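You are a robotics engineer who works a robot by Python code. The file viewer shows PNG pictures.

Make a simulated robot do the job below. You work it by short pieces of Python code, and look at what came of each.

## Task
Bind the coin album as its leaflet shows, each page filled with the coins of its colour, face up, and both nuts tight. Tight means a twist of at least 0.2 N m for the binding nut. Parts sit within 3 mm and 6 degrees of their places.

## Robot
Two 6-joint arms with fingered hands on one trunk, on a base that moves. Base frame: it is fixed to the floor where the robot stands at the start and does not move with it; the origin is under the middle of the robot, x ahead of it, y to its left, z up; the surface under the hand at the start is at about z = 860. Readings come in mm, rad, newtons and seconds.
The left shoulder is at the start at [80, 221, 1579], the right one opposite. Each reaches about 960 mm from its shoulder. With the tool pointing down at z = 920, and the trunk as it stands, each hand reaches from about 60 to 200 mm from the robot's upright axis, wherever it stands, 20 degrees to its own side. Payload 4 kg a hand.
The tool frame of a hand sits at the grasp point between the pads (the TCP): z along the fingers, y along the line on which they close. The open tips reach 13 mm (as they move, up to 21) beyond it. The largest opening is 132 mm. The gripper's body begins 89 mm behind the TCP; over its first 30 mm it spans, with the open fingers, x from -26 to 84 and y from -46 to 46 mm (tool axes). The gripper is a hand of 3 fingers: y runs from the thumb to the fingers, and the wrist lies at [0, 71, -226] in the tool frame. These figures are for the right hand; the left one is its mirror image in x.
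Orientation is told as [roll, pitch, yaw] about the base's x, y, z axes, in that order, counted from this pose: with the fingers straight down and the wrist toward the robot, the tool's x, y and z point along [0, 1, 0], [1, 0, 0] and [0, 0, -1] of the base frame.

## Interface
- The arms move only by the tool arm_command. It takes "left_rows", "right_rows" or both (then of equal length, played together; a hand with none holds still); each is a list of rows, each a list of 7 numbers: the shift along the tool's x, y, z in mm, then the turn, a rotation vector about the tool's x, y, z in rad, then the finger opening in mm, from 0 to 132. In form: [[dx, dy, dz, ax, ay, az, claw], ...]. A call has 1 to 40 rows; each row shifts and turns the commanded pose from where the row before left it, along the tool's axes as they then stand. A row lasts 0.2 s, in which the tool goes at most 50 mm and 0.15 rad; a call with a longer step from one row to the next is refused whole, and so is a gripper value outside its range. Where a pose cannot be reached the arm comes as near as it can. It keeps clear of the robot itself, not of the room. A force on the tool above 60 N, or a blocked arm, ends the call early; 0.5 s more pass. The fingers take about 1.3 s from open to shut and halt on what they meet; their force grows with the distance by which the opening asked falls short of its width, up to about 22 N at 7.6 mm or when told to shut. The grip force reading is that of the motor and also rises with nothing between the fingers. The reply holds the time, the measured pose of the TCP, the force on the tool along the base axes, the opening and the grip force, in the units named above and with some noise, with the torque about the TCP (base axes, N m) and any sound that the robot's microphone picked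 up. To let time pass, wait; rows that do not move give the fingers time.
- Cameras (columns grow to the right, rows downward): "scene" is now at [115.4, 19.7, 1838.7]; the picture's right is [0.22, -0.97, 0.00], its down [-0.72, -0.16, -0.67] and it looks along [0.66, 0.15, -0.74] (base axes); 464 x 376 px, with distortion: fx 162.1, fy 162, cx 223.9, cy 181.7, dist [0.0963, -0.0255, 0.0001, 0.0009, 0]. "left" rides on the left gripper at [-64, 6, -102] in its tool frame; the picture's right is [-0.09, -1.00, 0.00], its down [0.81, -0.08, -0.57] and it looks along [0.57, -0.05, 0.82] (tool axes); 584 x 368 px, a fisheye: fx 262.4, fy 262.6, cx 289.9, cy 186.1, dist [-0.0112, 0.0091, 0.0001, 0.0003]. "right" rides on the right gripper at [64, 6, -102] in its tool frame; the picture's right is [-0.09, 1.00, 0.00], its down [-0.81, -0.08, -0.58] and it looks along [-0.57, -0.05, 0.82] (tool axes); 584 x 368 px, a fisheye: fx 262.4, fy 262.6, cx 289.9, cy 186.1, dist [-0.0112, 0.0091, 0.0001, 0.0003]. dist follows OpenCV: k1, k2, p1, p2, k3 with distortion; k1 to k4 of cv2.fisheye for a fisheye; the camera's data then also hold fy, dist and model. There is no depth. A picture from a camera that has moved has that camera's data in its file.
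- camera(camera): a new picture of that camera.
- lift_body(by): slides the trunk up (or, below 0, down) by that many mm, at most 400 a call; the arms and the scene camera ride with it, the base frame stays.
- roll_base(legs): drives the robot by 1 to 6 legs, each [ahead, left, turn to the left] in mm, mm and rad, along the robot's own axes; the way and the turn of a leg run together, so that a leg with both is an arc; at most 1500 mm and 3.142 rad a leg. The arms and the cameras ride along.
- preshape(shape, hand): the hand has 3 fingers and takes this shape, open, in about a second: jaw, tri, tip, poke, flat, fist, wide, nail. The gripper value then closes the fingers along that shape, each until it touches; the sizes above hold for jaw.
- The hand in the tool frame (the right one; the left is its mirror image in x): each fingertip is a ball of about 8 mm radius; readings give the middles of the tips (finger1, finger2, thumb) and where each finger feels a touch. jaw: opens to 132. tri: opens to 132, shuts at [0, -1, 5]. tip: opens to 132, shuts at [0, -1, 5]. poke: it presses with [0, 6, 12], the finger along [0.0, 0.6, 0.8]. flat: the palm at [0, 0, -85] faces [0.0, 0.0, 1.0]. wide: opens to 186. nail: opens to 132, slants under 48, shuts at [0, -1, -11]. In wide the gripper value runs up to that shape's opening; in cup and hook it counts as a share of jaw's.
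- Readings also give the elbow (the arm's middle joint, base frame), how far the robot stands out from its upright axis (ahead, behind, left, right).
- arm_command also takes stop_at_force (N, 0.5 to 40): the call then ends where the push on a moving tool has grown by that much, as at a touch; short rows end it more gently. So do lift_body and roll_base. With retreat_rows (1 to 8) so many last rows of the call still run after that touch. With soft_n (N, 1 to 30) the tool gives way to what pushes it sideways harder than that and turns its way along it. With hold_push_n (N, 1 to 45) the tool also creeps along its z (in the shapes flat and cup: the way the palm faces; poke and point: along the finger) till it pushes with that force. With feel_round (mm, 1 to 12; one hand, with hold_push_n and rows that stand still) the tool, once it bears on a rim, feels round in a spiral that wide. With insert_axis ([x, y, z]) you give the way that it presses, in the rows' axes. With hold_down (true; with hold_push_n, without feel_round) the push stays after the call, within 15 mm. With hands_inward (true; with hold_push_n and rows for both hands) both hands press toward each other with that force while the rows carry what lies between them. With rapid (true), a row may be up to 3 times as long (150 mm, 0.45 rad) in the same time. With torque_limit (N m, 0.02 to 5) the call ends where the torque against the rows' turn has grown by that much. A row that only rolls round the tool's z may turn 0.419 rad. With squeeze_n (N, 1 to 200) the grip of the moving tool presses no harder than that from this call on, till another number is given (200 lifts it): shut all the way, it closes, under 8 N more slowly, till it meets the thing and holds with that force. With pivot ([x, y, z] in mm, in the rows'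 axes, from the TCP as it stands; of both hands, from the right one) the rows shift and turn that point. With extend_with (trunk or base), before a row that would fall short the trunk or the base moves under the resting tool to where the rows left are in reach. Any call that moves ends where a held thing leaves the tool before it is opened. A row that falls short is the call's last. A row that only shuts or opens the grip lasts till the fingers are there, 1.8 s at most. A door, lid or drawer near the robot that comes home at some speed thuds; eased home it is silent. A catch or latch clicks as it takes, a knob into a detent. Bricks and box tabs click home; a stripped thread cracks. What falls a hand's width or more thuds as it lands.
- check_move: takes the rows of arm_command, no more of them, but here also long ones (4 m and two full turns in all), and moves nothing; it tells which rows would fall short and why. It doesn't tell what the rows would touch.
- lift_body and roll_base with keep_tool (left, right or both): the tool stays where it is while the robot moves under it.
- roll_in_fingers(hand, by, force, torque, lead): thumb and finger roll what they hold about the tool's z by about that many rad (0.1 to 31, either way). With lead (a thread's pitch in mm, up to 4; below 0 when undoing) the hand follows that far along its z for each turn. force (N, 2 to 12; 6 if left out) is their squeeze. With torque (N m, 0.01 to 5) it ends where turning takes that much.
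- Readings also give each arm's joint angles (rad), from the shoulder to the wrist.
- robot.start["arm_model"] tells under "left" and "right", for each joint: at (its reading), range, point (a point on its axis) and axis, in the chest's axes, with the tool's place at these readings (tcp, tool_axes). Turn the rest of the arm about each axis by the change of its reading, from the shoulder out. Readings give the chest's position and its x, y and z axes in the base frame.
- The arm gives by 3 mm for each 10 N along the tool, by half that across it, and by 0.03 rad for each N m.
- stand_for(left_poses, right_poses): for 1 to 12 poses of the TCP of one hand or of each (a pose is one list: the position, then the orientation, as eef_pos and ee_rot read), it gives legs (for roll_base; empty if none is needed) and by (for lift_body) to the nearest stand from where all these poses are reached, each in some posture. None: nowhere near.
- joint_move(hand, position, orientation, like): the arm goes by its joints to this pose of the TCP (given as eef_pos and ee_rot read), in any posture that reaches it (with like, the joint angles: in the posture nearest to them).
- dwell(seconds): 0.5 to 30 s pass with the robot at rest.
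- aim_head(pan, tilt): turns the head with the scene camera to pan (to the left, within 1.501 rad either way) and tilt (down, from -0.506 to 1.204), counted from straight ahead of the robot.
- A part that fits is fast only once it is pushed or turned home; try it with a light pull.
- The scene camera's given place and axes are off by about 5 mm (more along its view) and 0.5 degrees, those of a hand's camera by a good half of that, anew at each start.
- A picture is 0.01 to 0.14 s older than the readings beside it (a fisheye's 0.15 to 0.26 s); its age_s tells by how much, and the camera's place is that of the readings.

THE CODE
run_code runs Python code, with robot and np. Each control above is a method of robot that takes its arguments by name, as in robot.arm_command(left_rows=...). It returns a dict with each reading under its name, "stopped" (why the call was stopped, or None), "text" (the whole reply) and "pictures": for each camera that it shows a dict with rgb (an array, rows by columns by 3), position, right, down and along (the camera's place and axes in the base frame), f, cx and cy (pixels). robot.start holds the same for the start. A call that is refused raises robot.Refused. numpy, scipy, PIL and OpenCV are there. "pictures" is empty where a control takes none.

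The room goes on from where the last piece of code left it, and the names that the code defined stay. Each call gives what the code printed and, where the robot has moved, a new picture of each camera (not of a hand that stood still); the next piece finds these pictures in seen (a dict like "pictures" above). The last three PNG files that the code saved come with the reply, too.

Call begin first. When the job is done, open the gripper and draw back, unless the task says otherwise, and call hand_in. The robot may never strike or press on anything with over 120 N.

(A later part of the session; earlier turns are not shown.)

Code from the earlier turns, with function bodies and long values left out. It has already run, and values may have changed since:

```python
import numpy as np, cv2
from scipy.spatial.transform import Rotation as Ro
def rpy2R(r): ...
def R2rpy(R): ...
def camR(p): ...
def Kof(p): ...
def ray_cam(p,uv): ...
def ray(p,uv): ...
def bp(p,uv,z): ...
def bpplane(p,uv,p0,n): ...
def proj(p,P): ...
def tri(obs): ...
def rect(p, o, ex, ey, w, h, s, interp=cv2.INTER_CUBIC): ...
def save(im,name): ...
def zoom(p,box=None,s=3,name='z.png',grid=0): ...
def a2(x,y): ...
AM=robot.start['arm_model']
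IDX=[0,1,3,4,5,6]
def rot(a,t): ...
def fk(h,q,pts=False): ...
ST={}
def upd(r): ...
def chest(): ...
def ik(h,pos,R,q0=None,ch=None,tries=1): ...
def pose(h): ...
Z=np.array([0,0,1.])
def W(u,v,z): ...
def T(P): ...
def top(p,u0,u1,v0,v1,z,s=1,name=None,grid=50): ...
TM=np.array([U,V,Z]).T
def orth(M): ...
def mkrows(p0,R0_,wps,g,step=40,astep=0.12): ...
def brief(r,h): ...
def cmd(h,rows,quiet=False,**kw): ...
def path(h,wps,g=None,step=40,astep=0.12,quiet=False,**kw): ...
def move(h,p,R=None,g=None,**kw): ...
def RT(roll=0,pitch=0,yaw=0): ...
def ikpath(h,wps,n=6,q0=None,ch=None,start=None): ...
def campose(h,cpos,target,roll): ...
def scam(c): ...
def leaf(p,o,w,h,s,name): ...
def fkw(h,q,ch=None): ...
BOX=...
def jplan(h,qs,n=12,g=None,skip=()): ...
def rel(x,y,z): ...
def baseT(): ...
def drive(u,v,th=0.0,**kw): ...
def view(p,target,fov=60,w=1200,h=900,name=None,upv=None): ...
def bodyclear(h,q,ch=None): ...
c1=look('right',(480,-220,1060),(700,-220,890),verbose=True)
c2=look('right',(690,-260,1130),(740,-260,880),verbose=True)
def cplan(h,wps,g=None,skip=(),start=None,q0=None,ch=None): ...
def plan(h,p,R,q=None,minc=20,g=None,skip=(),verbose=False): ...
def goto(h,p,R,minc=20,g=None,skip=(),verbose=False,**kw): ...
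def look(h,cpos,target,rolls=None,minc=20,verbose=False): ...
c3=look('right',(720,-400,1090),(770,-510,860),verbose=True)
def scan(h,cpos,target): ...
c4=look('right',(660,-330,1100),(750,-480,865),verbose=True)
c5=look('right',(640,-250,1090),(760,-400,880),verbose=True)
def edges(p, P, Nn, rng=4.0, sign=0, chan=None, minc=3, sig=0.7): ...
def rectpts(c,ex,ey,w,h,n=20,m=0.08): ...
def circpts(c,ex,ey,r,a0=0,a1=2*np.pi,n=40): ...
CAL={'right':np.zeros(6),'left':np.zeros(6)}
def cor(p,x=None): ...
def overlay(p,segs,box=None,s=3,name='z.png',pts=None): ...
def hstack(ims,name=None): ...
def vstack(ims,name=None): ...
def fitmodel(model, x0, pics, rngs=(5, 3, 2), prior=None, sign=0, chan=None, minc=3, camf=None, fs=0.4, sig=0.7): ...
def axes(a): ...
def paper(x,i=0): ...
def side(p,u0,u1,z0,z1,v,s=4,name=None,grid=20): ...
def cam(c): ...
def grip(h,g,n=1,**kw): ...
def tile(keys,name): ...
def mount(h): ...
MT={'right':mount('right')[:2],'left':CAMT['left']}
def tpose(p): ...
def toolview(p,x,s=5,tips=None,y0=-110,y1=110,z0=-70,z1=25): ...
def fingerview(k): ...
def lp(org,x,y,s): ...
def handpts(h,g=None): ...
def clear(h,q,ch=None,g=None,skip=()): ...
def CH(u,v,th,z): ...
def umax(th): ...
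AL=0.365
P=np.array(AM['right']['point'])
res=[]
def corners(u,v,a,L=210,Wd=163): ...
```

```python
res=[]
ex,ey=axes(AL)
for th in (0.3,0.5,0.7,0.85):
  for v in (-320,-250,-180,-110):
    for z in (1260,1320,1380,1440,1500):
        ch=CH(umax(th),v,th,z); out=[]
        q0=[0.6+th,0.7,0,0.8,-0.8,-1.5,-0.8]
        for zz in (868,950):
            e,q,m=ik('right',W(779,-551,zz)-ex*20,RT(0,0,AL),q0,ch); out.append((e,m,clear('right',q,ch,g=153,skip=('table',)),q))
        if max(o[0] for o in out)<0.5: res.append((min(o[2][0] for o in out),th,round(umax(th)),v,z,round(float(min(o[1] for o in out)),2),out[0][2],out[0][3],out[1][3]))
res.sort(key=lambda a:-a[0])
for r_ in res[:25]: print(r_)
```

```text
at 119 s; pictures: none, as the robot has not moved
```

```python
for th in (0.7,1.0):
  for v in (-420,-320,-220):
    for z in (1260,1380,1480):
        ch=CH(umax(th),v,th,z)
        e,q,m=ik('right',W(779,-551,868)-ex*20,RT(0,0,AL),[0.6+th,0.7,0,0.8,-0.8,-1.5,-0.8],ch)
        print(th,v,z,round(e,1),q,round(m,2),clear('right',q,ch,g=153,skip=('table',)),T(fkw('right',q,ch)[2][[1,4]]).ravel())
```

```text
0.7 -420 1260 149.7 [ 0.66  0.23  0.    1.8  -0.37 -2.01 -0.61] 0.0 (-53.7, 'leaf2', 16) [ 267.81 -539.65 1260.2   713.29 -519.53 1021.35]
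0.7 -420 1380 51.3 [ 0.64  1.09  0.    0.03 -0.21 -1.99 -0.31] 0.0 (-12.6, 'wall', 14) [ 267.81 -539.65 1380.2   910.29 -502.58 1061.37]
0.7 -420 1480 9.4 [ 0.65  0.64  0.    0.69 -0.22 -2.01 -0.34] 0.0 (4.5, 'leaf13', 17) [ 267.81 -539.65 1480.2   846.51 -507.15 1086.23]
0.7 -320 1260 133.5 [ 0.83  0.31  0.    1.72 -0.54 -2.01 -0.91] 0.0 (-62.2, 'leaf2', 34) [ 267.81 -439.66 1260.2   737.35 -499.31 1032.37]
0.7 -320 1380 49.6 [ 0.82  1.1   0.    0.03 -0.32 -1.95 -0.48] 0.0 (-10.3, 'wall', 14) [ 267.81 -439.66 1380.2   907.98 -514.68 1063.41]
0.7 -320 1480 0.0 [ 0.82  0.61  0.    0.78 -0.34 -2.   -0.53] 0.0 (-5.3, 'leaf13', 17) [ 267.81 -439.66 1480.2   837.96 -507.04 1093.63]
0.7 -220 1260 108.8 [ 0.99  0.47  0.    1.52 -0.65 -2.01 -1.13] 0.0 (-30.3, 'leaf4', 34) [ 267.81 -339.68 1260.2   776.73 -491.2  1045.86]
0.7 -220 1380 38.5 [ 0.99  0.93  0.    0.41 -0.45 -2.01 -0.72] 0.0 (-4.2, 'leaf13', 34) [ 267.81 -339.67 1380.2   888.18 -523.13 1069.68]
0.7 -220 1480 0.0 [ 0.99  0.72  0.    0.58 -0.42 -1.86 -0.65] 0.15 (21.4, 'leaf13', 17) [ 267.81 -339.67 1480.2   837.97 -507.03 1093.62]
1.0 -420 1260 144.0 [ 1.08  0.16  0.    1.91 -0.49 -2.01 -0.82] 0.0 (-53.7, 'leaf2', 16) [ 298.66 -474.41 1260.2   712.25 -506.   1025.74]
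1.0 -420 1380 88.3 [ 1.08  0.26  0.    1.5  -0.38 -2.01 -0.67] 0.0 (-52.3, 'leaf9', 17) [ 298.66 -474.41 1380.2   774.44 -513.79 1055.34]
1.0 -420 1480 23.0 [ 1.07  0.51  0.    0.89 -0.31 -2.01 -0.5 ] 0.0 (-22.7, 'leaf13', 17) [ 298.66 -474.41 1480.2   844.82 -510.71 1077.29]
1.0 -320 1260 122.7 [ 1.25  0.29  0.    1.77 -0.64 -2.01 -1.09] 0.0 (-42.8, 'leaf2', 34) [ 298.66 -374.43 1260.2   746.94 -487.75 1038.59]
1.0 -320 1380 66.8 [ 1.26  0.39  0.    1.34 -0.5  -2.01 -0.88] 0.0 (-49.3, 'leaf9', 16) [ 298.66 -374.43 1380.2   802.11 -508.37 1063.8 ]
1.0 -320 1480 0.7 [ 1.24  0.53  0.    0.91 -0.42 -2.01 -0.68] 0.0 (-18.3, 'leaf13', 17) [ 298.66 -374.43 1480.2   838.1  -507.19 1093.18]
1.0 -220 1260 94.0 [ 1.41  0.48  0.    1.51 -0.72 -2.01 -1.27] 0.0 (10.4, 'tray', 34) [ 298.66 -274.44 1260.2   789.51 -487.04 1052.99]
1.0 -220 1380 33.6 [ 1.42  0.61  0.    1.01 -0.56 -2.01 -0.99] 0.0 (-11.3, 'leaf13', 17) [ 298.66 -274.44 1380.2   838.47 -513.53 1075.38]
1.0 -220 1480 0.0 [ 1.41  0.68  0.    0.66 -0.49 -1.84 -0.78] 0.17 (21.9, 'leaf13', 17) [ 298.66 -274.44 1480.2   837.97 -507.03 1093.62]
at 119 s; pictures: none, as the robot has not moved
```

```python
SK=('table','tray','leaffoot')
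def test(ch,poses,q0,h='right',g=100,skip=SK):
    out=[]
    for p,R in poses:
        e,q,m=ik(h,p,R,q0,ch); c_=clear(h,q,ch,g=g,skip=skip)
        out.append(f"[{'ok' if e<0.5 else 'NO'} m{m:.2f} c{c_[0]:.0f} {c_[1]}]")
    return ' '.join(out)
for th in (0,0.3):
  for bv in (-120,-40,40):
    for z in (1400,1470,1540):
        ch=CH(umax(th)-10,bv,th,z)
        print(th,bv,z,test(ch,[(W(750,-467,868),RT(0,0,1.57)),(W(750,-467,960),RT(0,0,1.57)),(W(765,-510,875),RT(0,0,2.1)),(W(765,-510,875),RT(0,0,1.1)),(W(838,-512,890),RT(0,0,1.9))],[0.3+th,0.6,0,0.8,-0.6,-1.3,-1.9],skip=SK+('coins',)))
```

```text
0 -120 1400 [ok m0.42 c7 leaf12] [ok m0.23 c9 leaf13] [ok m0.75 c-27 leaf13] [ok m0.27 c-23 leaf13] [ok m0.65 c-7 leaf13]
0 -120 1470 [ok m0.60 c9 leaf13] [ok m0.37 c26 leaf13] [ok m0.88 c-30 leaf13] [NO m0.18 c47 leaf13] [NO m0.18 c60 leaf13]
0 -120 1540 [NO m0.18 c50 leaf13] [ok m0.54 c56 leaf13] [ok m0.54 c4 leaf13] [NO m0.18 c54 leaf13] [NO m0.18 c66 leaf13]
0 -40 1400 [ok m0.53 c32 leaf13] [ok m0.34 c35 leaf13] [ok m0.65 c-10 leaf13] [ok m0.42 c10 leaf13] [ok m0.39 c32 leaf13]
0 -40 1470 [ok m0.72 c33 leaf13] [ok m0.48 c50 leaf13] [ok m0.78 c-8 leaf13] [NO m0.18 c50 leaf13] [NO m0.18 c62 leaf13]
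0 -40 1540 [NO m0.18 c58 leaf13] [ok m0.65 c72 leaf13] [NO m0.18 c35 leaf13] [NO m0.18 c55 leaf13] [NO m0.18 c67 leaf13]
0 40 1400 [ok m0.67 c51 leaf13] [ok m0.46 c58 leaf13] [ok m0.57 c9 leaf13] [NO m0.18 c50 leaf13] [NO m0.18 c61 leaf13]
0 40 1470 [ok m0.46 c56 leaf13] [ok m0.61 c71 leaf13] [ok m0.50 c16 leaf13] [NO m0.18 c55 leaf13] [NO m0.18 c67 leaf13]
0 40 1540 [NO m0.18 c64 leaf13] [ok m0.63 c74 shelf] [NO m0.18 c32 leaf13] [NO m0.18 c57 leaf13] [NO m0.18 c69 leaf13]
0.3 -120 1400 [ok m0.42 c20 leaf12] [ok m0.24 c19 leaf13] [ok m0.67 c-15 leaf12] [ok m0.25 c-10 leaf13] [ok m0.75 c-5 leaf13]
0.3 -120 1470 [ok m0.59 c20 leaf13] [ok m0.38 c31 leaf13] [ok m0.78 c-20 leaf13] [ok m0.45 c12 leaf13] [ok m0.51 c33 leaf13]
0.3 -120 1540 [ok m0.62 c34 leaf13] [ok m0.54 c54 leaf13] [ok m0.75 c-3 leaf13] [NO m0.18 c65 leaf13] [NO m0.18 c66 shelf]
0.3 -40 1400 [ok m0.54 c43 leaf13] [ok m0.35 c45 leaf13] [ok m0.56 c2 leaf13] [ok m0.39 c18 leaf13] [ok m0.67 c27 leaf13]
0.3 -40 1470 [ok m0.71 c43 leaf13] [ok m0.49 c55 leaf13] [ok m0.67 c1 leaf13] [NO m0.18 c61 leaf13] [NO m0.18 c75 leaf13]
0.3 -40 1540 [ok m0.38 c59 leaf13] [ok m0.66 c74 leaf13] [ok m0.49 c22 leaf13] [NO m0.18 c66 leaf13] [NO m0.18 c72 shelf]
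0.3 40 1400 [ok m0.67 c62 leaf13] [ok m0.47 c66 leaf13] [ok m0.47 c20 leaf13] [ok m0.28 c56 leaf13] [NO m0.18 c75 leaf13]
0.3 40 1470 [ok m0.66 c63 leaf13] [ok m0.62 c77 leaf13] [ok m0.60 c22 leaf13] [NO m0.18 c67 leaf13] [NO m0.18 c80 leaf13]
0.3 40 1540 [NO m0.18 c74 leaf13] [ok m0.78 c79 shelf] [NO m0.18 c40 leaf13] [NO m0.18 c68 leaf13] [NO m0.18 c80 shelf]
at 119 s; pictures: none, as the robot has not moved
```

```python
def Rzy(z,y):
    z=W(*z); z/=np.linalg.norm(z); y=W(*y); y=y-z*(y@z); y/=np.linalg.norm(y); return np.array([np.cross(y,z),y,z]).T
def tiltR(head,tau,thumb_top):
    z=[np.cos(head)*np.cos(tau),np.sin(head)*np.cos(tau),-np.sin(tau)]
    return Rzy(z,[0,0,-1 if thumb_top else 1])
def allik(h,p,R,ch,g=20,skip=SK,n=8):
    return [(np.round(q[IDX],1).tolist(),round(float(m),2),clear(h,q,ch,g=g,skip=skip)[:2]) for e,q,m in ik(h,p,R,np.zeros(7),ch,tries=n)]
ch=CH(62,30,0.8,1450)
for nm,h,p,R in [('page','right',W(740,-460,868),RT(0,0,1.57)),('pageup','right',W(740,-460,980),RT(0,0,1.57)),
   ('drag0','right',W(770,-520,875),RT(0,0,2.1)),('drag1','right',W(760,-500,875),RT(0,0,1.1)),
   ('nut','right',W(830,-505,890),RT(0,0,1.9)),
   ('pick0 r1','right',W(613,-150,925),RT(0,0,0)),('pick0 r4','right',W(820,-315,925),RT(0,0,0)),
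   ('pick180 r1','right',W(613,-150,925),RT(0,0,np.pi)),('pick180 r4','right',W(820,-315,925),RT(0,0,np.pi)),
   ('placeT','right',W(690,-495,900),tiltR(-1.3,0.8,True)),('placeF','right',W(690,-495,900),tiltR(-1.3,0.8,False)),
   ('placeT2','right',W(765,-495,900),tiltR(-0.9,0.8,True)),
   ('rack','left',W(600,-84,962),Rzy([1,0,-0.21],[0,-1,0])),('rackC','left',W(600,143,962),Rzy([1,0,-0.1],[0,1,0])),
   ('hoR','right',W(460,130,940),RT(0,0,3.6)),('hoL','left',W(420,208,940),Rzy([np.cos(-1.3),np.sin(-1.3),0],[0,0,1]))]:
    print(nm,allik(h,p,R,ch,skip=SK+('coins',)))
```

```text
page [([1.4, 0.5, 1.0, 2.5, 1.2, 1.1], 0.34, (79.2, 'leafs4')), ([1.4, 0.5, 1.0, -0.6, -1.2, -2.0], 0.46, (79.2, 'leafs4'))]
pageup [([1.4, 0.5, 1.3, 2.6, 1.4, 0.9], 0.29, (67.0, 'shelf')), ([1.4, 0.5, 1.3, -0.6, -1.4, -2.2], 0.46, (67.0, 'shelf'))]
drag0 [([1.5, 0.7, 0.7, 2.8, 0.8, 0.5], 0.03, (40.4, 'leaf13')), ([1.5, 0.7, 0.7, -0.3, -0.8, -2.7], 0.34, (40.5, 'leaf13'))]
drag1 []
nut []
pick0 r1 []
pick0 r4 []
pick180 r1 [([1.1, -0.3, 2.1, 0.2, -1.2, 2.8], 0.16, (29.0, 'rack'))]
pick180 r4 [([1.3, 0.4, 1.3, -2.8, 1.1, -0.5], 0.05, (72.6, 'wall')), ([1.3, 0.4, 1.3, 0.3, -1.1, 2.6], 0.39, (72.6, 'wall'))]
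placeT [([1.4, 0.1, 1.3, 1.6, 0.7, 1.6], 0.5, (58.2, 'leafs5')), ([1.4, 0.1, 1.3, -1.5, -0.7, -1.5], 0.5, (58.2, 'leafs5'))]
placeF [([1.5, 0.3, 1.4, -0.0, -1.6, 0.6], 0.37, (46.3, 'leaf13'))]
placeT2 [([1.4, 0.2, 1.3, 1.5, 0.3, 1.6], 0.43, (59.6, 'leafs4')), ([1.4, 0.2, 1.3, -1.6, -0.3, -1.5], 0.43, (59.6, 'leafs4'))]
rack []
rackC [([-0.9, 0.1, 1.3, -1.4, 0.6, 3.0], 0.0, (-11.0, 'rack')), ([-0.9, 0.1, 1.3, 1.7, -0.6, -0.1], 1.0, (-11.0, 'rack'))]
hoR [([-0.1, -0.5, 2.3, 2.8, 1.3, 0.5], 0.04, (67.2, 'rack')), ([-0.1, -0.5, 2.3, -0.3, -1.3, -2.7], 0.23, (67.2, 'rack'))]
hoL [([-0.4, 0.2, 1.3, -2.3, 1.6, 1.4], 0.39, (142.2, 'lwall')), ([-0.4, 0.2, 1.3, 0.9, -1.6, -1.8], 0.39, (142.2, 'lwall'))]
at 119 s; pictures: none, as the robot has not moved
```

```python
def RB(roll=0,pitch=0,yaw=0): return rot([0,0,1],ST['robot x, y, heading'][2])@rpy2R([roll,pitch,yaw])
upd(robot.preshape(shape='jaw',hand='right')); grip('right',60,quiet=True); grip('left',30,quiet=True)
goto('left',rel(300,230,1000),RB(0,0,-1.9))
goto('right',rel(400,-80,1010),RB(0,0,2.3))
print(ST['stands out'])
drive(-90,-164); drive(-90,10,0.8)
```

```text
t=129.3 left T=[ 373.7   66.  1000.5] rpyT=[-0.005, 0.006, -1.904] F=[-0.2 -1.2 -0.8] w=29.9 gf=0.0 stop=None
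t=130.5 right T=[ 469.7 -246.9 1009.9] rpyT=[0.0, -0.002, 2.292] F=[0.2 0.1 0.2] w=59.9 gf=0.0 stop=None
[456.0, 290.0, 320.0, 320.0]
base [ -92.62 -166.83   -0.01] None [459.0, 290.0, 320.0, 321.0]
base [-88.28   9.35   0.8 ] None [456.0, 290.0, 320.0, 320.0]
at 136 s; pictures: scene, right, left
```

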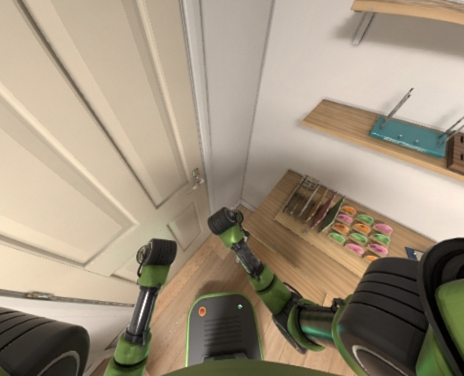

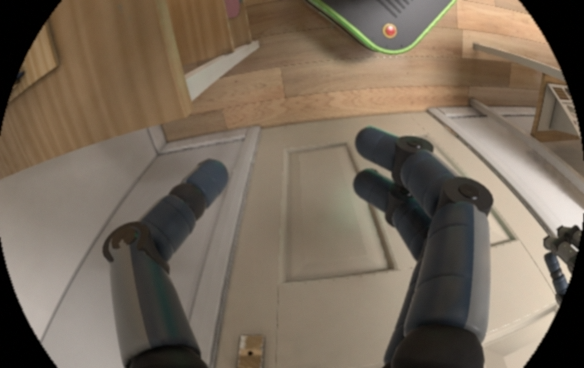

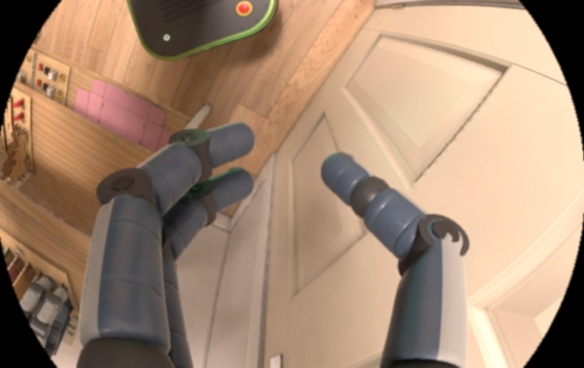

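```python
S=seen
X,e=tri([(S['scene'],(204,311)),(S['left'],(244.5,8.5)),(S['right'],(390,30))]); print(T(X),e); zb=X[2]
print('handle',[T(a) if i==0 else a for i,a in enumerate(tri([(S['scene'],(197,181)),(S['right'],(251,351))]))])
top(S['scene'],-400,500,-400,450,zb,1,'a.png'); top(S['left'],-400,500,-400,450,zb,1,'b.png');
```

```text
[-78.91 209.97 267.4 ] [array([-0.6,  1. ]), array([-0.6,  1.9]), array([-0.1, -0.3])]
handle [array([367.92, 626.04, 957.59]), [array([-0.3,  0.3]), array([-1.4,  0.4])]]
at 136 s; pictures: a.png, b.png
```

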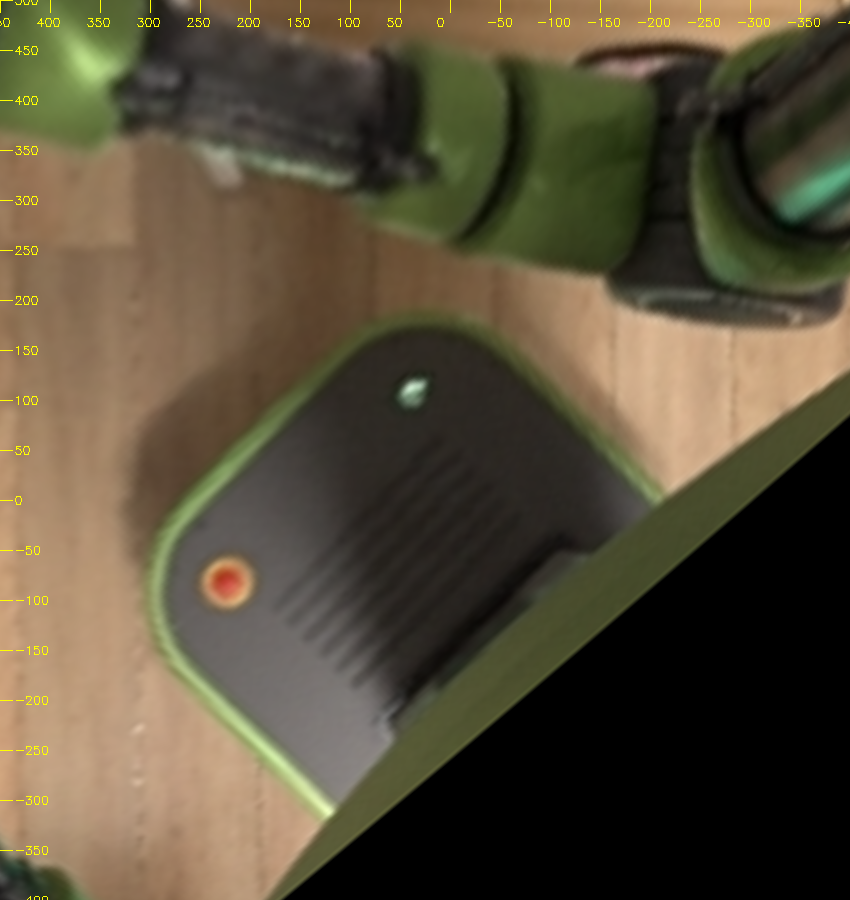

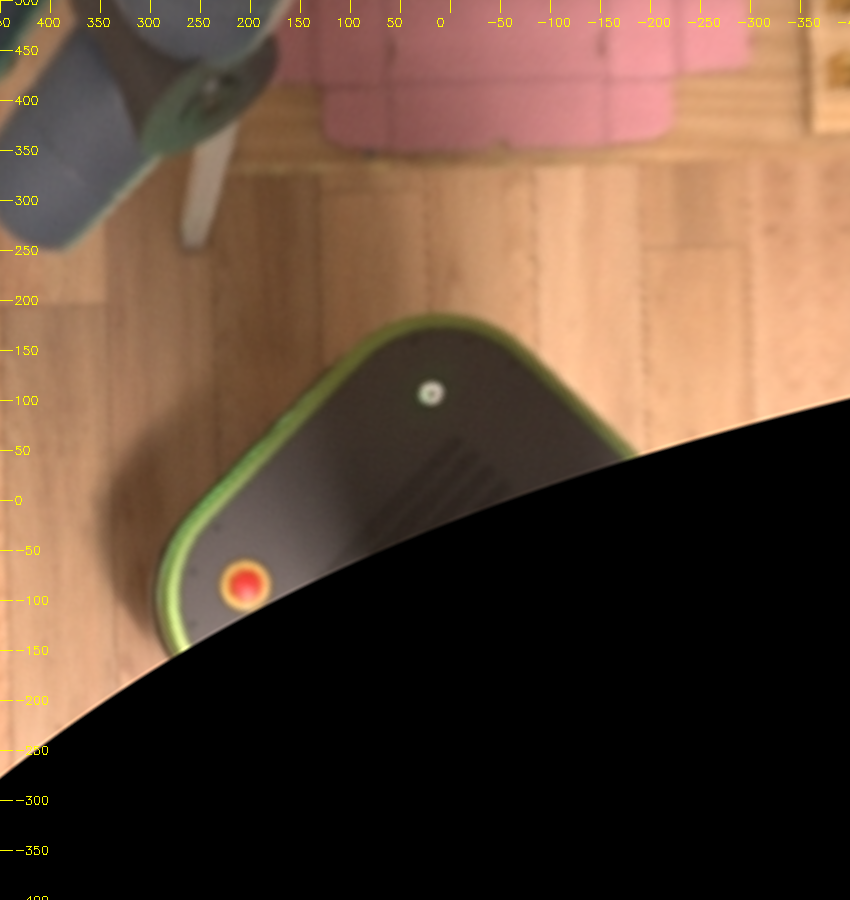

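```python
BOX['lwall']=([-2000,590,0],[1000,900,2500])
q=np.array(ST['right_joint angles']); q1=q.copy(); q1[0]=1.25
wps,b=jplan('right',[q1],n=10); print(q,b,T(wps[-1][0]),R2rpy(TM.T@wps[-1][1]))
if b[0]>40:
    path('right',wps); drive(60,10,0.8); upd(robot.aim_head(pan=-0.9,tilt=0.8))
    r=upd(robot.lift_body(by=-50,keep_tool='both')); print(r['chest position'])
```

```text
[-0.62 -0.07  0.    2.09 -0.73 -1.84 -1.94] (76.6, 'rack', 5) [ 404.27 -297.71 1010.43] [-0.   -0.    1.23]
t=140.9 right T=[ 404.9 -298.1 1007.6] rpyT=[0.001, -0.001, 1.229] F=[-0.4 -0.6  0.5] w=60.0 gf=0.1 stop=None
base [62.94 11.98  0.81] None [334.0, 290.0, 317.0, 610.0]
[45.8, 46.0, 1450.8]
at 146 s; pictures: scene, right, left
```

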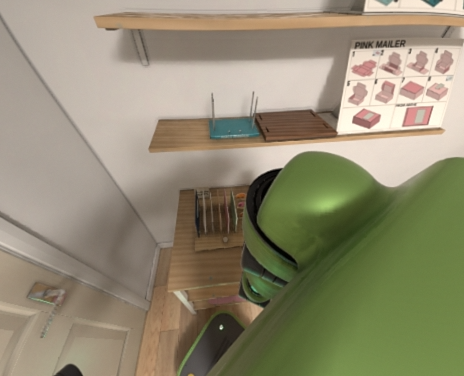

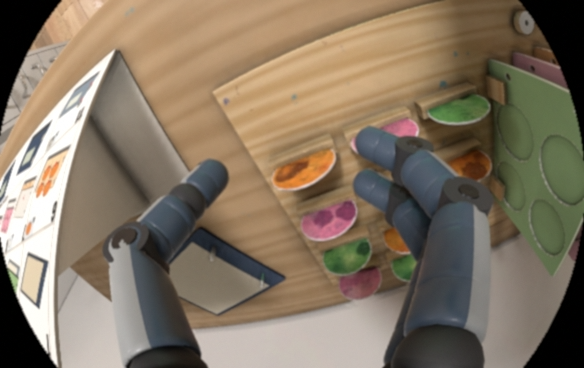

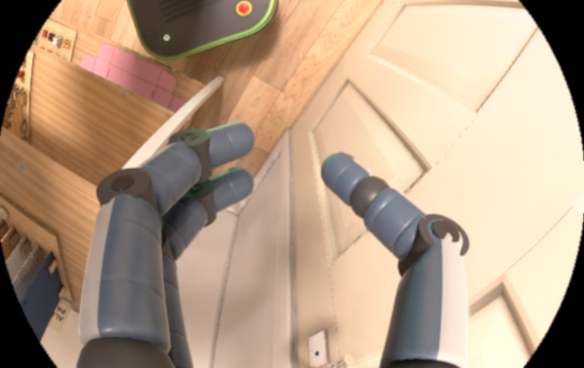

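```python
grip('right',110,quiet=True)
CP=[]
for P_,yaw in (((690,-330,1000),1.4),((750,-450,980),1.8),((762,-505,930),1.94)):
    print(cplan('right',[(W(*P_),RT(0,0,yaw))]))
    goto('right',W(*P_),RT(0,0,yaw),minc=15); CP.append(scam('right'))
```

```text
{'err': np.float64(0.0), 'margin': np.float64(0.08), 'clear': (47.0, 'shelf', 14), 'q': array([ 1.19,  0.28,  0.  ,  1.78, -0.71, -1.81, -2.04]), 'jump': np.float64(0.09)}
t=149.0 right T=[ 687.3 -329.7  999.9] rpyT=[0.002, -0.005, 1.397] F=[-0.1  0.1 -0.1] w=110.3 gf=0.1 stop=None
{'err': np.float64(0.0), 'margin': np.float64(0.28), 'clear': (36.6, 'coins', 1), 'q': array([ 1.37,  0.48,  0.  ,  1.41, -0.48, -1.37, -2.4 ]), 'jump': np.float64(0.09)}
t=150.9 right T=[ 754.2 -449.4  979.9] rpyT=[0.001, 0.004, 1.802] F=[0.1 1.  0.5] w=110.3 gf=0.1 stop=None
{'err': np.float64(0.0), 'margin': np.float64(0.41), 'clear': (50.6, 'coins', 1), 'q': array([ 1.45,  0.57,  0.  ,  1.11, -0.39, -1.09, -2.51]), 'jump': np.float64(0.11)}
t=152.4 right T=[ 761.3 -504.6  930.1] rpyT=[0.006, -0.004, 1.937] F=[-0.2  0.1 -0.5] w=110.3 gf=0.1 stop=None
at 153 s; pictures: scene, right
```

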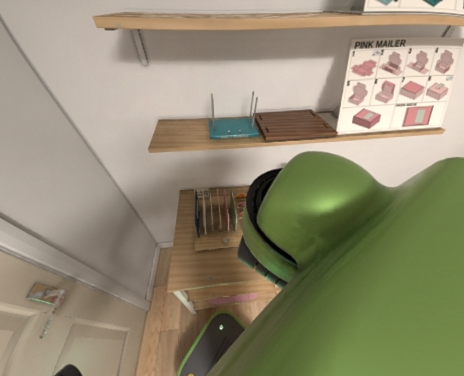

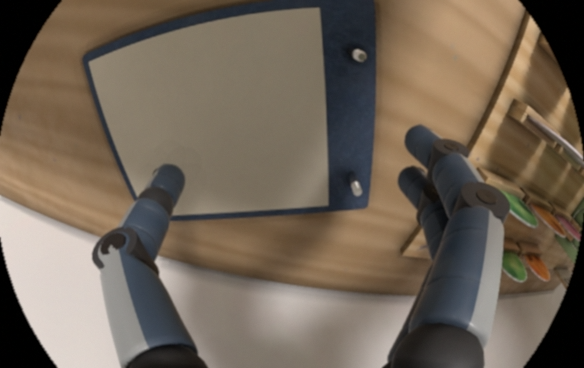

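```python
print(clear('right',ST['right_joint angles'],skip=('coins','tray','table')))
pics=[c2,c3,c4,c5]+CP
def paper2(x,i):
    y=x[:6].copy()
    if i>=4: y[:4]+=x[12:16]
    return paper(y)
x0=np.r_[784.5,-563.7,862,0.367,171,150.5,CAL['right'],0,0,0,0]
for pr in (1e-3,5):
    x,q,E=fitmodel(paper2,x0,pics,sign=-1,camf=lambda x,i:cor(pics[i],x[6:12]),prior=[99]*6+[3,3,3,5,5,5]+[pr,pr,1e-3,pr/500],rngs=(6,3,2,2)); print(x,q)
print(mount('right'))
```

```text
(52.1, 'leaf13', 20)
[ 784.37 -564.64  864.23    0.38  171.24  150.51   -1.51    0.3    -0.12    2.02    1.96   -9.21    0.     -0.      0.      0.  ] [(78, 76, 0.19), (80, 80, 0.09), (78, 68, 0.21), (80, 63, 0.39), (60, 41, 0.1), (73, 73, 0.11), (76, 75, 0.1)]
[ 783.18 -562.98  864.08    0.37  170.6   149.9     0.38    1.41    1.26    4.      0.26   -6.35    1.54    0.4     0.      0.  ] [(78, 78, 0.1), (80, 80, 0.1), (78, 73, 0.49), (80, 78, 0.1), (56, 41, 0.11), (73, 73, 0.1), (76, 75, 0.1)]
(array([  63.78,    5.11, -101.98]), array([[-0.09, -0.81, -0.57],
       [ 1.  , -0.08, -0.05],
       [ 0.  , -0.58,  0.82]]), 9)
at 153 s; pictures: none, as the robot has not moved
```

```python
CAL['right']=np.r_[0.0,1,1.0,2,0.5,-6.5]
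MT['right']=mount('right')[:2]
pc=cor(CP[2])
xa,q,E=fitmodel(paper,[784.4,-563,863.5,0.37,171,150.3],[pc],sign=-1,prior=[99,99,3,9,0.01,0.01]); print(xa,xa[3],q)
def albview(p,c,a,z,x0=-130,x1=110,y0=-95,y1=95,s=5,name=None):
    ex,ey=axes(a); im=rect(p,W(c[0],c[1],z)+ex*x0+ey*y1,ex,-ey,x1-x0,y1-y0,s).copy()
    for x in range(int(np.ceil(x0/10))*10,int(x1)+1,10):
        X=int((x-x0)*s); cv2.line(im,(X,0),(X,10),(255,255,0),1)
        if x%20==0: cv2.putText(im,str(x),(X-12,22),0,0.4,(255,255,0),1)
    for y in range(int(np.ceil(y0/10))*10,int(y1)+1,10):
        Y=int((y1-y)*s); cv2.line(im,(0,Y),(10,Y),(255,255,0),1)
        if y%20==0: cv2.putText(im,str(y),(12,Y+4),0,0.4,(255,255,0),1)
    if name: save(im,name)
    return im
albview(pc,xa,xa[3],xa[2],name='a.png')
hstack([view(cor(p),(789,-449,872),12,400,400)['rgb'] for p in (CP[0],CP[1],CP[2],c1)],'b.png');
```

```text
[ 784.84 -563.04  863.96    0.38  171.    150.3 ] 0.37571203677867154 [(76, 75, 0.02)]
at 153 s; pictures: a.png, b.png
```

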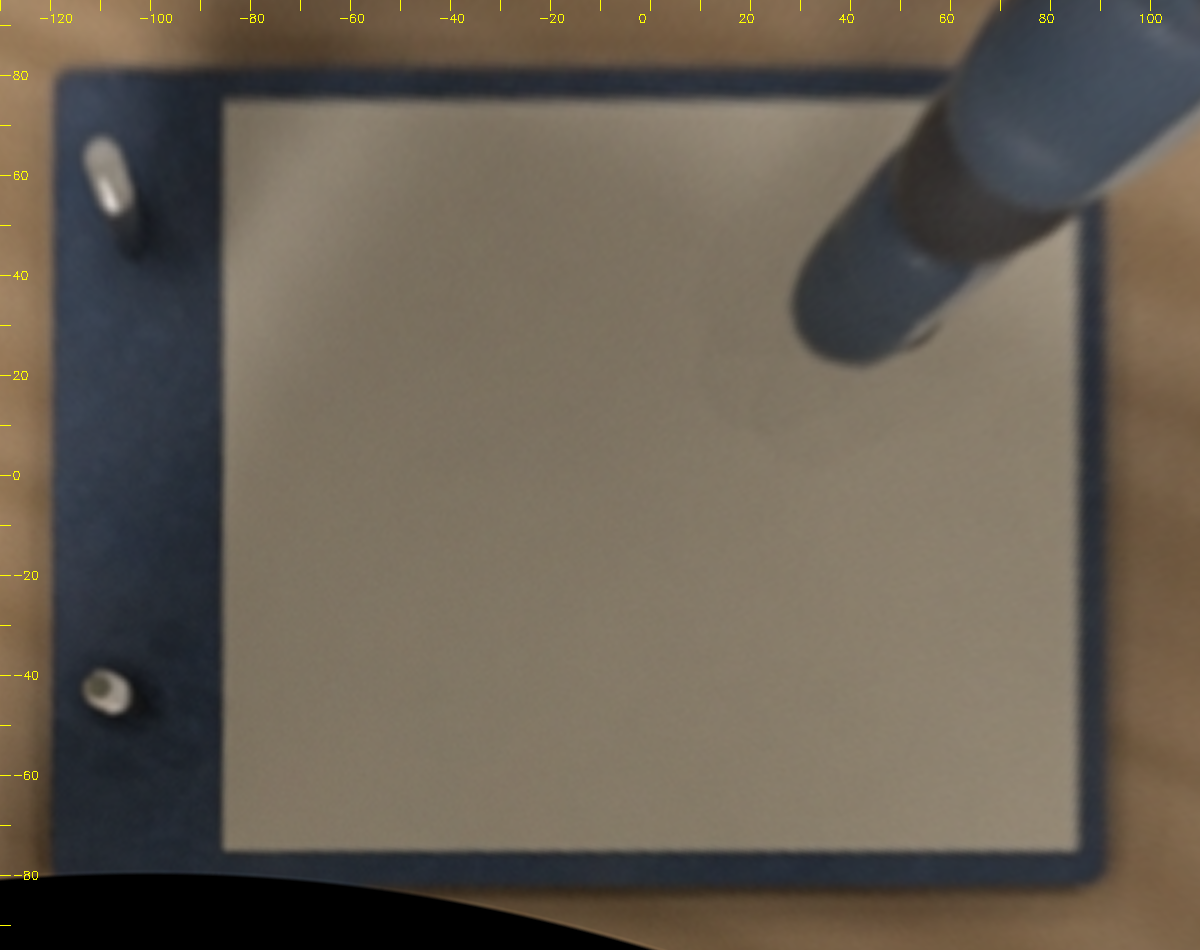

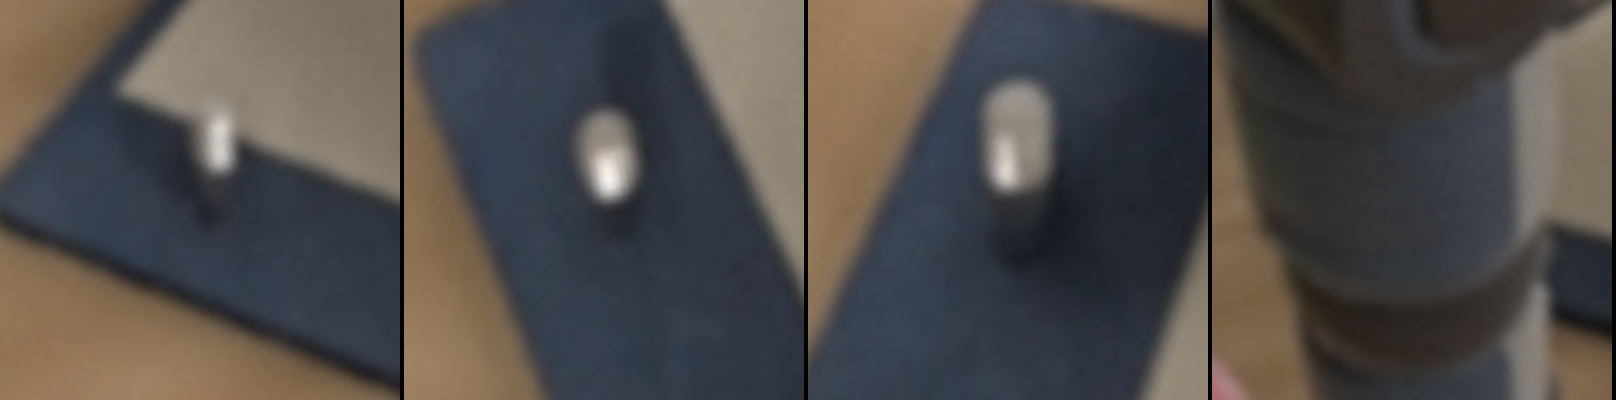

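```python
ALB0=xa.copy()
ex,ey=axes(xa[3])
P_=W(xa[0],xa[1],892)-ex*47
print(T(P_),cplan('right',[(P_,RT(0,0,xa[3]+np.pi/2)),(P_-Z*15,RT(0,0,xa[3]+np.pi/2))],skip=('table',)))
move('right',P_,RT(0,0,xa[3]+np.pi/2),g=100)
r=cmd('right',[[0,0,1,0,0,0,100]]*22,stop_at_force=2.5); print(r['text'])
```

```text
[ 767.6  -519.32  892.  ] {'err': np.float64(0.0), 'margin': np.float64(0.4), 'clear': (42.6, 'leaf13', 20), 'q': array([ 1.47,  0.64,  0.  ,  0.83, -0.43, -0.89, -2.44]), 'jump': np.float64(0.11)}
t=153.9 right T=[ 767.6 -519.4  892.4] rpyT=[0.0, 0.002, 1.947] F=[-0.2  0.2  0.2] w=98.2 gf=0.0 stop=None
t=157.9 right T=[ 767.3 -519.9  878.6] rpyT=[-0.002, -0.001, 1.948] F=[-0.8  0.9  1.6] w=100.4 gf=0.0 stop=stopped in row 18 (right hand): the force on the tool changed by as much as was asked; the commanded pose now lies on the row's line, as far along as the tool got right_touch=[None, [-10.3, 63.1, 13.9], None]
t: 157.9
left_eef_pos: [-140.3, 375.5, 999.7]
left_ee_rot: [-0.004, 0.006, -0.483]
left_contact_force: [0.0, -0.5, 0.7]
left_wrist_torque: [0.0, 0.0, 0.02]
left_width: 29.9
left_gripper_force: 0.0
left_shape: jaw
left_fingertips: [[-11.4, 23.3, 5.1], [11.5, 23.8, 4.9], [0.2, -24.0, 4.2]]
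left_joint angles: [-0.271, -0.41, 0.0, 2.487, -0.756, -1.916, -1.957]
left_elbow: [-208.7, 54.3, 1091.2]
right_eef_pos: [926.7, 18.1, 878.6]
right_ee_rot: [-0.002, -0.001, 2.563]
right_contact_force: [-1.2, 0.3, 1.6]
right_wrist_torque: [0.03, 0.02, 0.04]
right_width: 100.4
right_gripper_force: 0.0
right_shape: jaw
right_fingertips: [[11.9, 59.0, 5.7], [-11.7, 58.8, 4.4], [0.8, -58.9, 3.9]]
right_touch: [-, [-10.3, 63.1, 13.9], -]
right_joint angles: [1.477, 0.642, 0.0, 0.84, -0.422, -0.895, -2.452]
right_elbow: [529.9, 77.2, 1174.3]
right joints allow a turn about the tool's z of: [0.698, -0.349]
trunk travel left (down, up): [-704.0, 136.0]
robot x, y, heading: [44.3, 46.0, 1.422]
stands out: [336.0, 290.0, 314.0, 952.0]
chest position: [46.3, 45.8, 1452.5]
chest axes: [[0.1518, 0.9884, -0.0006], [-0.9884, 0.1518, 0.0017], [0.0017, 0.0004, 1.0]]
head pan, tilt: [-0.902, 0.799]
stopped in row 18 (right hand): the force on the tool changed by as much as was asked; the commanded pose now lies on the row's line, as far along as the tool got
at 158 s; pictures: scene, right
```

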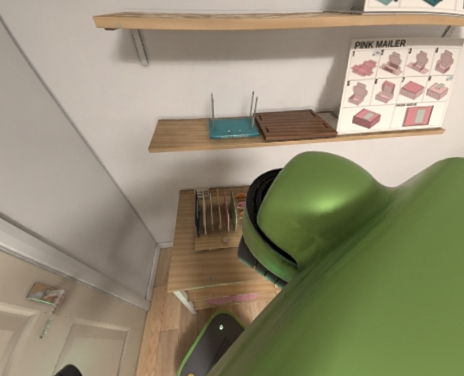

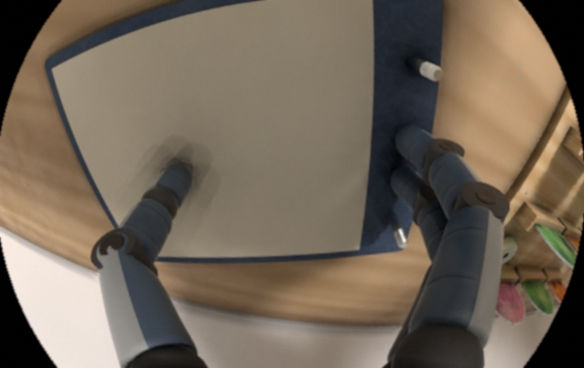

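```python
def brief(r,h):
    P=T(r[h+'_eef_pos']); F=r.get(h+'_mean force',r[h+'_contact_force'])
    st=r['stopped']
    print(f"t={r['t']} {h} T={np.round(P,1)} rpy={np.round(R2rpy(TM.T@rpy2R(r[h+'_ee_rot'])),3).tolist()} F={np.round(T(F),1)} w={r[h+'_width']} gf={r[h+'_gripper_force']}", ('STOP '+st[:110]) if st else '', *[f'{k}={r[k]}' for k in r if 'sound' in k or k==h+'_touch'])
    for l in r['text'].split('\n'):
        if ':' not in l[:40] and l and not (st and l.startswith(st[:20])) or 'sound' in l or 'heard' in l: print('   >',l[:200])
r=cmd('right',[[0,0,0.5,0,0,0,100]]*3+[[0,0,0,0,0,0,100]]*3)
r=cmd('right',[[0,1.5,0,0,0,0,100]]*10,stop_at_force=10)
def albfit(p,x0,rngs=(12,6,3,2)):
    x,q,E=fitmodel(paper,np.r_[x0[:2],864.5,x0[3],171,150.3],[cor(p)],sign=-1,prior=[99,99,3,9,0.01,0.01],rngs=rngs,minc=8); print('album',x[:3],round(x[3],3),q); return x
p=scam('right'); xa=albfit(p,xa+np.r_[-5,13,0,0,0,0])
```

```text
t=159.4 right T=[ 767.6 -519.4  878.5] rpy=[-0.002, 0.0, 1.946] F=[ 0.2 -0.1  2.1] w=100.2 gf=0.0  right_touch=[None, [-10.9, 62.3, 13.9], None]
   > right joints allow a turn about the tool's z of: [0.698, -0.349]
t=162.1 right T=[ 761.4 -504.9  877.2] rpy=[-0.003, 0.003, 1.946] F=[ 0.7 -0.4  2.4] w=100.5 gf=0.1  right_touch=[[11.9, 57.9, 13.1], [-12.2, 58.0, 13.4], None]
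   > right joints allow a turn about the tool's z of: [0.873, -0.349]
album [ 783.23 -562.13  865.53] 0.374 [(70, 70, 0.09)]
at 163 s; pictures: scene, right
```

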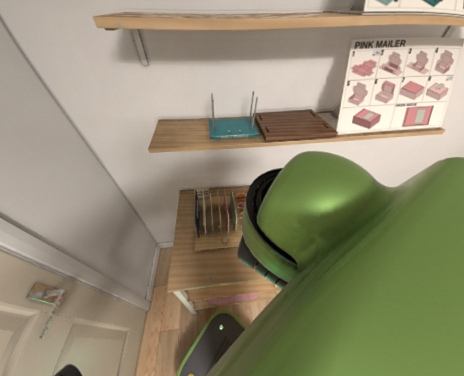

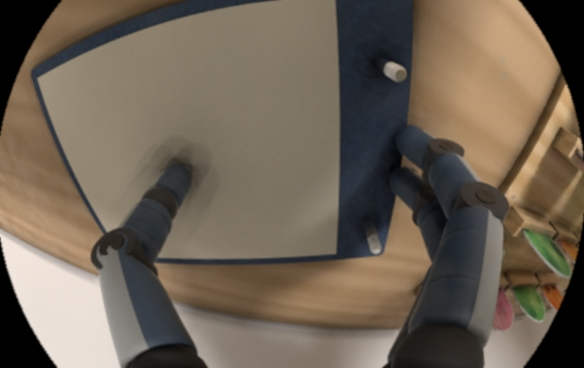

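```python
ex,ey=axes(xa[3]); Rr=RT(0,0,xa[3]+np.pi/2)
move('right',pose('right')[0]+Z*5)
move('right',W(xa[0],xa[1],881)-ex*(102.5-58.5),Rr)
r=cmd('right',[[-2,0,0,0,0,0,100]]*16,stop_at_force=5)
p=scam('right'); xb=albfit(p,xa)
```

```text
t=163.2 right T=[ 760.5 -505.5  881.5] rpy=[-0.001, 0.002, 1.949] F=[-0.2  0.6 -0.5] w=100.1 gf=0.0 
   > right joints allow a turn about the tool's z of: [0.873, -0.349]
t=164.1 right T=[ 767.4 -521.   883.3] rpy=[-0.001, 0.003, 1.947] F=[-0.5  0.1  0.1] w=100.1 gf=0.0 
   > right joints allow a turn about the tool's z of: [0.698, -0.349]
t=168.5 right T=[ 797.2 -509.3  881.9] rpy=[-0.001, 0.005, 1.947] F=[-0.1  0.7  0.4] w=101.0 gf=0.0  right_touch=[None, [-19.2, 60.4, 1.9], None]
   > right joints allow a turn about the tool's z of: [0.349, -0.349]
album [ 790.95 -557.6   864.67] 0.334 [(55, 55, 0.02)]
at 169 s; pictures: scene, right
```

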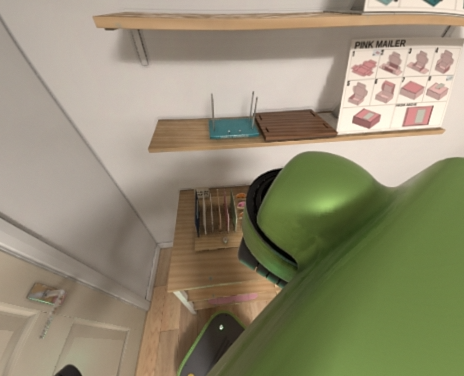

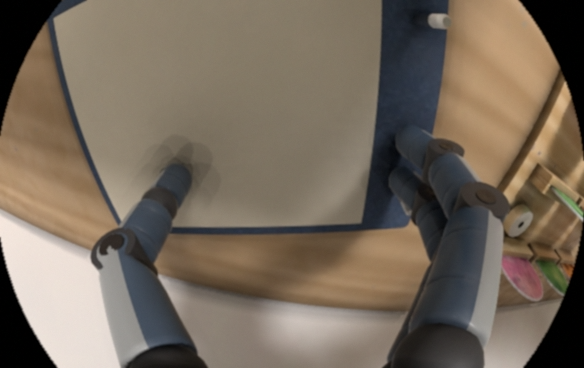

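```python
_brief=brief
def brief(r,h):
    P=T(r[h+'_eef_pos']); F=r.get(h+'_mean force',r[h+'_contact_force']); st=r['stopped']
    print(f"t={r['t']} {h} T={np.round(P,1)} rpy={np.round(R2rpy(TM.T@rpy2R(r[h+'_ee_rot'])),3).tolist()} F={np.round(T(F),1)} w={r[h+'_width']} gf={r[h+'_gripper_force']}", ('STOP '+st[:110]) if st else '', *[f'{k}={r[k]}' for k in r if 'sound' in k or k==h+'_touch'])
    for l in r['text'].split('\n'):
        if 'joints allow' in l: continue
        if ':' not in l[:40] and l and not (st and l.startswith(st[:20])) or 'sound' in l or 'heard' in l: print('   >',l[:200])
def settle(h,p,R,tol=0.5,n=4,quiet=True):
    for i in range(n):
        p0,R0_=pose(h)
        if np.linalg.norm(p-p0)<tol and np.linalg.norm(Ro.from_matrix(R0_.T@R).as_rotvec())<0.004: break
        r=path(h,[(p,R)],quiet=True)
        if r['stopped']: break
    if not quiet: print('settled',T(pose(h)[0]-p))
def postgrip(cu,cv,a,phi,fx,z=875.5):
    # cover centre, album angle, tilt, finger x -> tool pose
    ex,ey=axes(a); M=W(cu,cv,z)-ex*88.5
    th=np.array([0,-56.1,4.0]); fi=np.array([fx,55.2,4.8]); at=(fi-th)/np.linalg.norm(fi-th); mt=(fi+th)/2
    zt=np.array([0,0,1.])-at*at[2]; zt/=np.linalg.norm(zt); Bt=np.array([np.cross(at,zt),at,zt]).T
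    zw=-Z*np.cos(phi)+ex*np.sin(phi); Bw=np.array([np.cross(-ey,zw),-ey,zw]).T
    R=Bw@Bt.T; return M-R@mt,R
def cc(x): return T(W(x[0],x[1],0)-axes(x[3])[0]*14)[:2]
c0=cc(xb); print(c0)
for phi in (0.45,0.6):
    ps=[postgrip(*(c0+(np.array([770,-520])-c0)*t),xb[3]+(-0.5-xb[3])*t,phi,-12) for t in np.linspace(0,1,5)]
    up_=(ps[0][0]+Z*45,ps[0][1])
    print(phi,cplan('right',[(pose('right')[0]+Z*45,pose('right')[1]),up_]+ps,skip=SK))
    q=ST['right_joint angles']
    for p_,R_ in ps:
        e,q,m=ik('right',p_,R_,q); print('  ',round(e,1),q,round(m,2),clear('right',q,skip=SK))
```

```text
[ 786.35 -544.37]
0.45 {'err': np.float64(149.6), 'margin': np.float64(0.0), 'clear': (-42.0, 'coins', 12), 'q': array([ 1.42,  0.48,  0.  ,  1.06, -2.86,  0.76, -0.64]), 'jump': np.float64(1.59)}
   0.0 [ 1.48  0.32  0.    1.31 -2.66  1.02 -1.41] 0.2 (42.9, 'leaf13', 23)
   0.5 [ 1.4   0.34  0.    1.28 -2.86  0.9  -1.09] 0.0 (37.3, 'coins', 10)
   27.8 [ 1.4   0.37  0.    1.24 -2.86  0.84 -0.94] 0.0 (45.2, 'coins', 10)
   54.9 [ 1.41  0.41  0.    1.17 -2.86  0.8  -0.79] 0.0 (54.6, 'coins', 9)
   81.2 [ 1.42  0.48  0.    1.06 -2.86  0.76 -0.64] 0.0 (63.9, 'leaf13', 21)
0.6 {'err': np.float64(126.4), 'margin': np.float64(0.0), 'clear': (-29.7, 'coins', 12), 'q': array([ 1.41,  0.43,  0.  ,  1.11, -2.86,  0.69, -0.75]), 'jump': np.float64(1.59)}
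   0.0 [ 1.45  0.25  0.    1.37 -2.72  0.88 -1.45] 0.14 (28.2, 'coins', 10)
   14.2 [ 1.39  0.27  0.    1.33 -2.86  0.78 -1.18] 0.0 (26.0, 'coins', 10)
   44.4 [ 1.39  0.3   0.    1.28 -2.86  0.73 -1.04] 0.0 (34.0, 'coins', 10)
   74.1 [ 1.4   0.35  0.    1.21 -2.86  0.7  -0.9 ] 0.0 (45.7, 'coins', 9)
   102.6 [ 1.41  0.43  0.    1.11 -2.86  0.69 -0.75] 0.0 (58.5, 'coins', 9)
at 169 s; pictures: none, as the robot has not moved
```

```python
for phi in (0.35,0.5):
    q=np.array([1.48,0.32,0,1.31,0.48,-1.02,1.73])
    for t in np.linspace(0,1,6):
        p_,R_=postgrip(*(c0+(np.array([765,-515])-c0)*t),xb[3]+(-0.7-xb[3])*t,phi,-12)
        e,q,m=ik('right',p_,R_,q); print(phi,round(xb[3]+(-0.7-xb[3])*t,2),round(e,1),q,round(m,2),clear('right',q,skip=SK))
for phi,fx in ((0,12),(-0.3,12)):
    q=np.array([1.48,0.5,0,1.1,-0.3,-1.02,-2.7])
    for t in np.linspace(0,1,5):
        p_,R_=postgrip(765-15*t,-515+15*t,-0.7-0.87*t,phi,fx)
        e,q,m=ik('right',p_,R_,q); print(phi,round(-0.7-0.87*t,2),round(e,1),q,round(m,2),clear('right',q,skip=SK))
for qs in ([0.6,0.0,0,1.9,0,-1.0],[0.9,0.2,0,1.9,0,-1.0],[0.2,0.0,0,1.9,0,-1.2],[1.0,0.3,0,1.7,0,-0.9]):
    L=[(clear('right',np.r_[qs,a],g=40),T(fkw('right',np.r_[qs,a])[0]).round()) for a in np.linspace(-2.6,2.6,14)]
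    print(qs,min(l[0] for l in L),L[0][1],L[7][1],L[-1][1])
```

```text
0.35 0.33 0.0 [ 1.5   0.37  0.    1.25  0.52 -1.1   1.76] 0.36 (30.2, 'leaf13', 22)
0.35 0.13 0.0 [ 1.43  0.38  0.    1.24  0.36 -0.98  2.05] 0.43 (47.8, 'coins', 10)
0.35 -0.08 0.0 [ 1.37  0.41  0.    1.19  0.15 -0.89  2.37] 0.5 (46.0, 'coins', 10)
0.35 -0.29 0.0 [ 1.32  0.47  0.    1.1  -0.07 -0.84  2.7 ] 0.3 (43.4, 'coins', 9)
0.35 -0.49 4.2 [ 1.29  0.55  0.    0.97 -0.26 -0.84  3.  ] 0.0 (40.0, 'coins', 7)
0.35 -0.7 41.8 [ 1.33  0.61  0.    0.91 -0.19 -0.85  3.  ] 0.0 (52.5, 'coins', 7)
0.5 0.33 0.0 [ 1.47  0.29  0.    1.33  0.46 -0.97  1.72] 0.4 (38.6, 'coins', 10)
0.5 0.13 0.0 [ 1.39  0.32  0.    1.3   0.24 -0.86  2.06] 0.48 (31.9, 'coins', 10)
0.5 -0.08 0.0 [ 1.32  0.37  0.    1.22 -0.02 -0.81  2.43] 0.55 (30.1, 'coins', 10)
0.5 -0.29 0.0 [ 1.26  0.46  0.    1.09 -0.28 -0.8   2.8 ] 0.2 (28.4, 'coins', 9)
0.5 -0.49 15.5 [ 1.25  0.55  0.    0.96 -0.39 -0.83  3.  ] 0.0 (36.2, 'coins', 9)
0.5 -0.7 52.3 [ 1.28  0.6   0.    0.91 -0.32 -0.87  3.  ] 0.0 (48.9, 'coins', 7)
0 -0.7 0.0 [ 1.35  0.62  0.    0.88 -0.23 -0.84 -2.79] 0.22 (31.3, 'coins', 4)
0 -0.92 0.0 [ 1.33  0.71  0.    0.71 -0.42 -0.84 -2.46] 0.54 (36.6, 'coins', 4)
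0 -1.14 0.0 [ 1.33  0.87  0.    0.42 -0.61 -0.83 -2.11] 0.38 (47.5, 'coins', 4)
0 -1.35 11.0 [ 1.33  0.98  0.    0.21 -0.75 -0.84 -1.79] 0.18 (60.2, 'coins', 4)
0 -1.57 23.6 [ 1.35  0.98  0.    0.21 -0.78 -0.93 -1.61] 0.18 (68.3, 'shelf', 18)
-0.3 -0.7 0.0 [ 1.47  0.6   0.    0.9   0.19 -0.8  -2.97] 0.03 (35.4, 'coins', 1)
-0.3 -0.92 0.0 [ 1.44  0.61  0.    0.87 -0.03 -0.77 -2.63] 0.37 (40.8, 'coins', 1)
-0.3 -1.14 0.0 [ 1.42  0.65  0.    0.82 -0.25 -0.78 -2.29] 0.45 (50.6, 'coins', 4)
-0.3 -1.35 0.0 [ 1.41  0.69  0.    0.74 -0.44 -0.83 -1.98] 0.46 (65.6, 'coins', 4)
-0.3 -1.57 0.0 [ 1.4   0.75  0.    0.62 -0.59 -0.89 -1.69] 0.47 (76.2, 'leaf13', 19)
[0.6, 0.0, 0, 1.9, 0, -1.0] (-24.0, 'rack', 11) [753.  58. 956.] [ 868.   15. 1086.] [772. -33. 955.]
[0.9, 0.2, 0, 1.9, 0, -1.0] (-4.9, 'wall', 2) [ 863.  -98. 1064.] [ 932. -171. 1212.] [ 854. -191. 1063.]
[0.2, 0.0, 0, 1.9, 0, -1.2] (-26.2, 'rack', 9) [624. 209. 936.] [ 766.  228. 1043.] [677. 132. 936.]
[1.0, 0.3, 0, 1.7, 0, -0.9] (-11.0, 'wall', 5) [ 906. -166. 1044.] [ 968. -245. 1193.] [ 888. -258. 1044.]
at 169 s; pictures: none, as the robot has not moved
```

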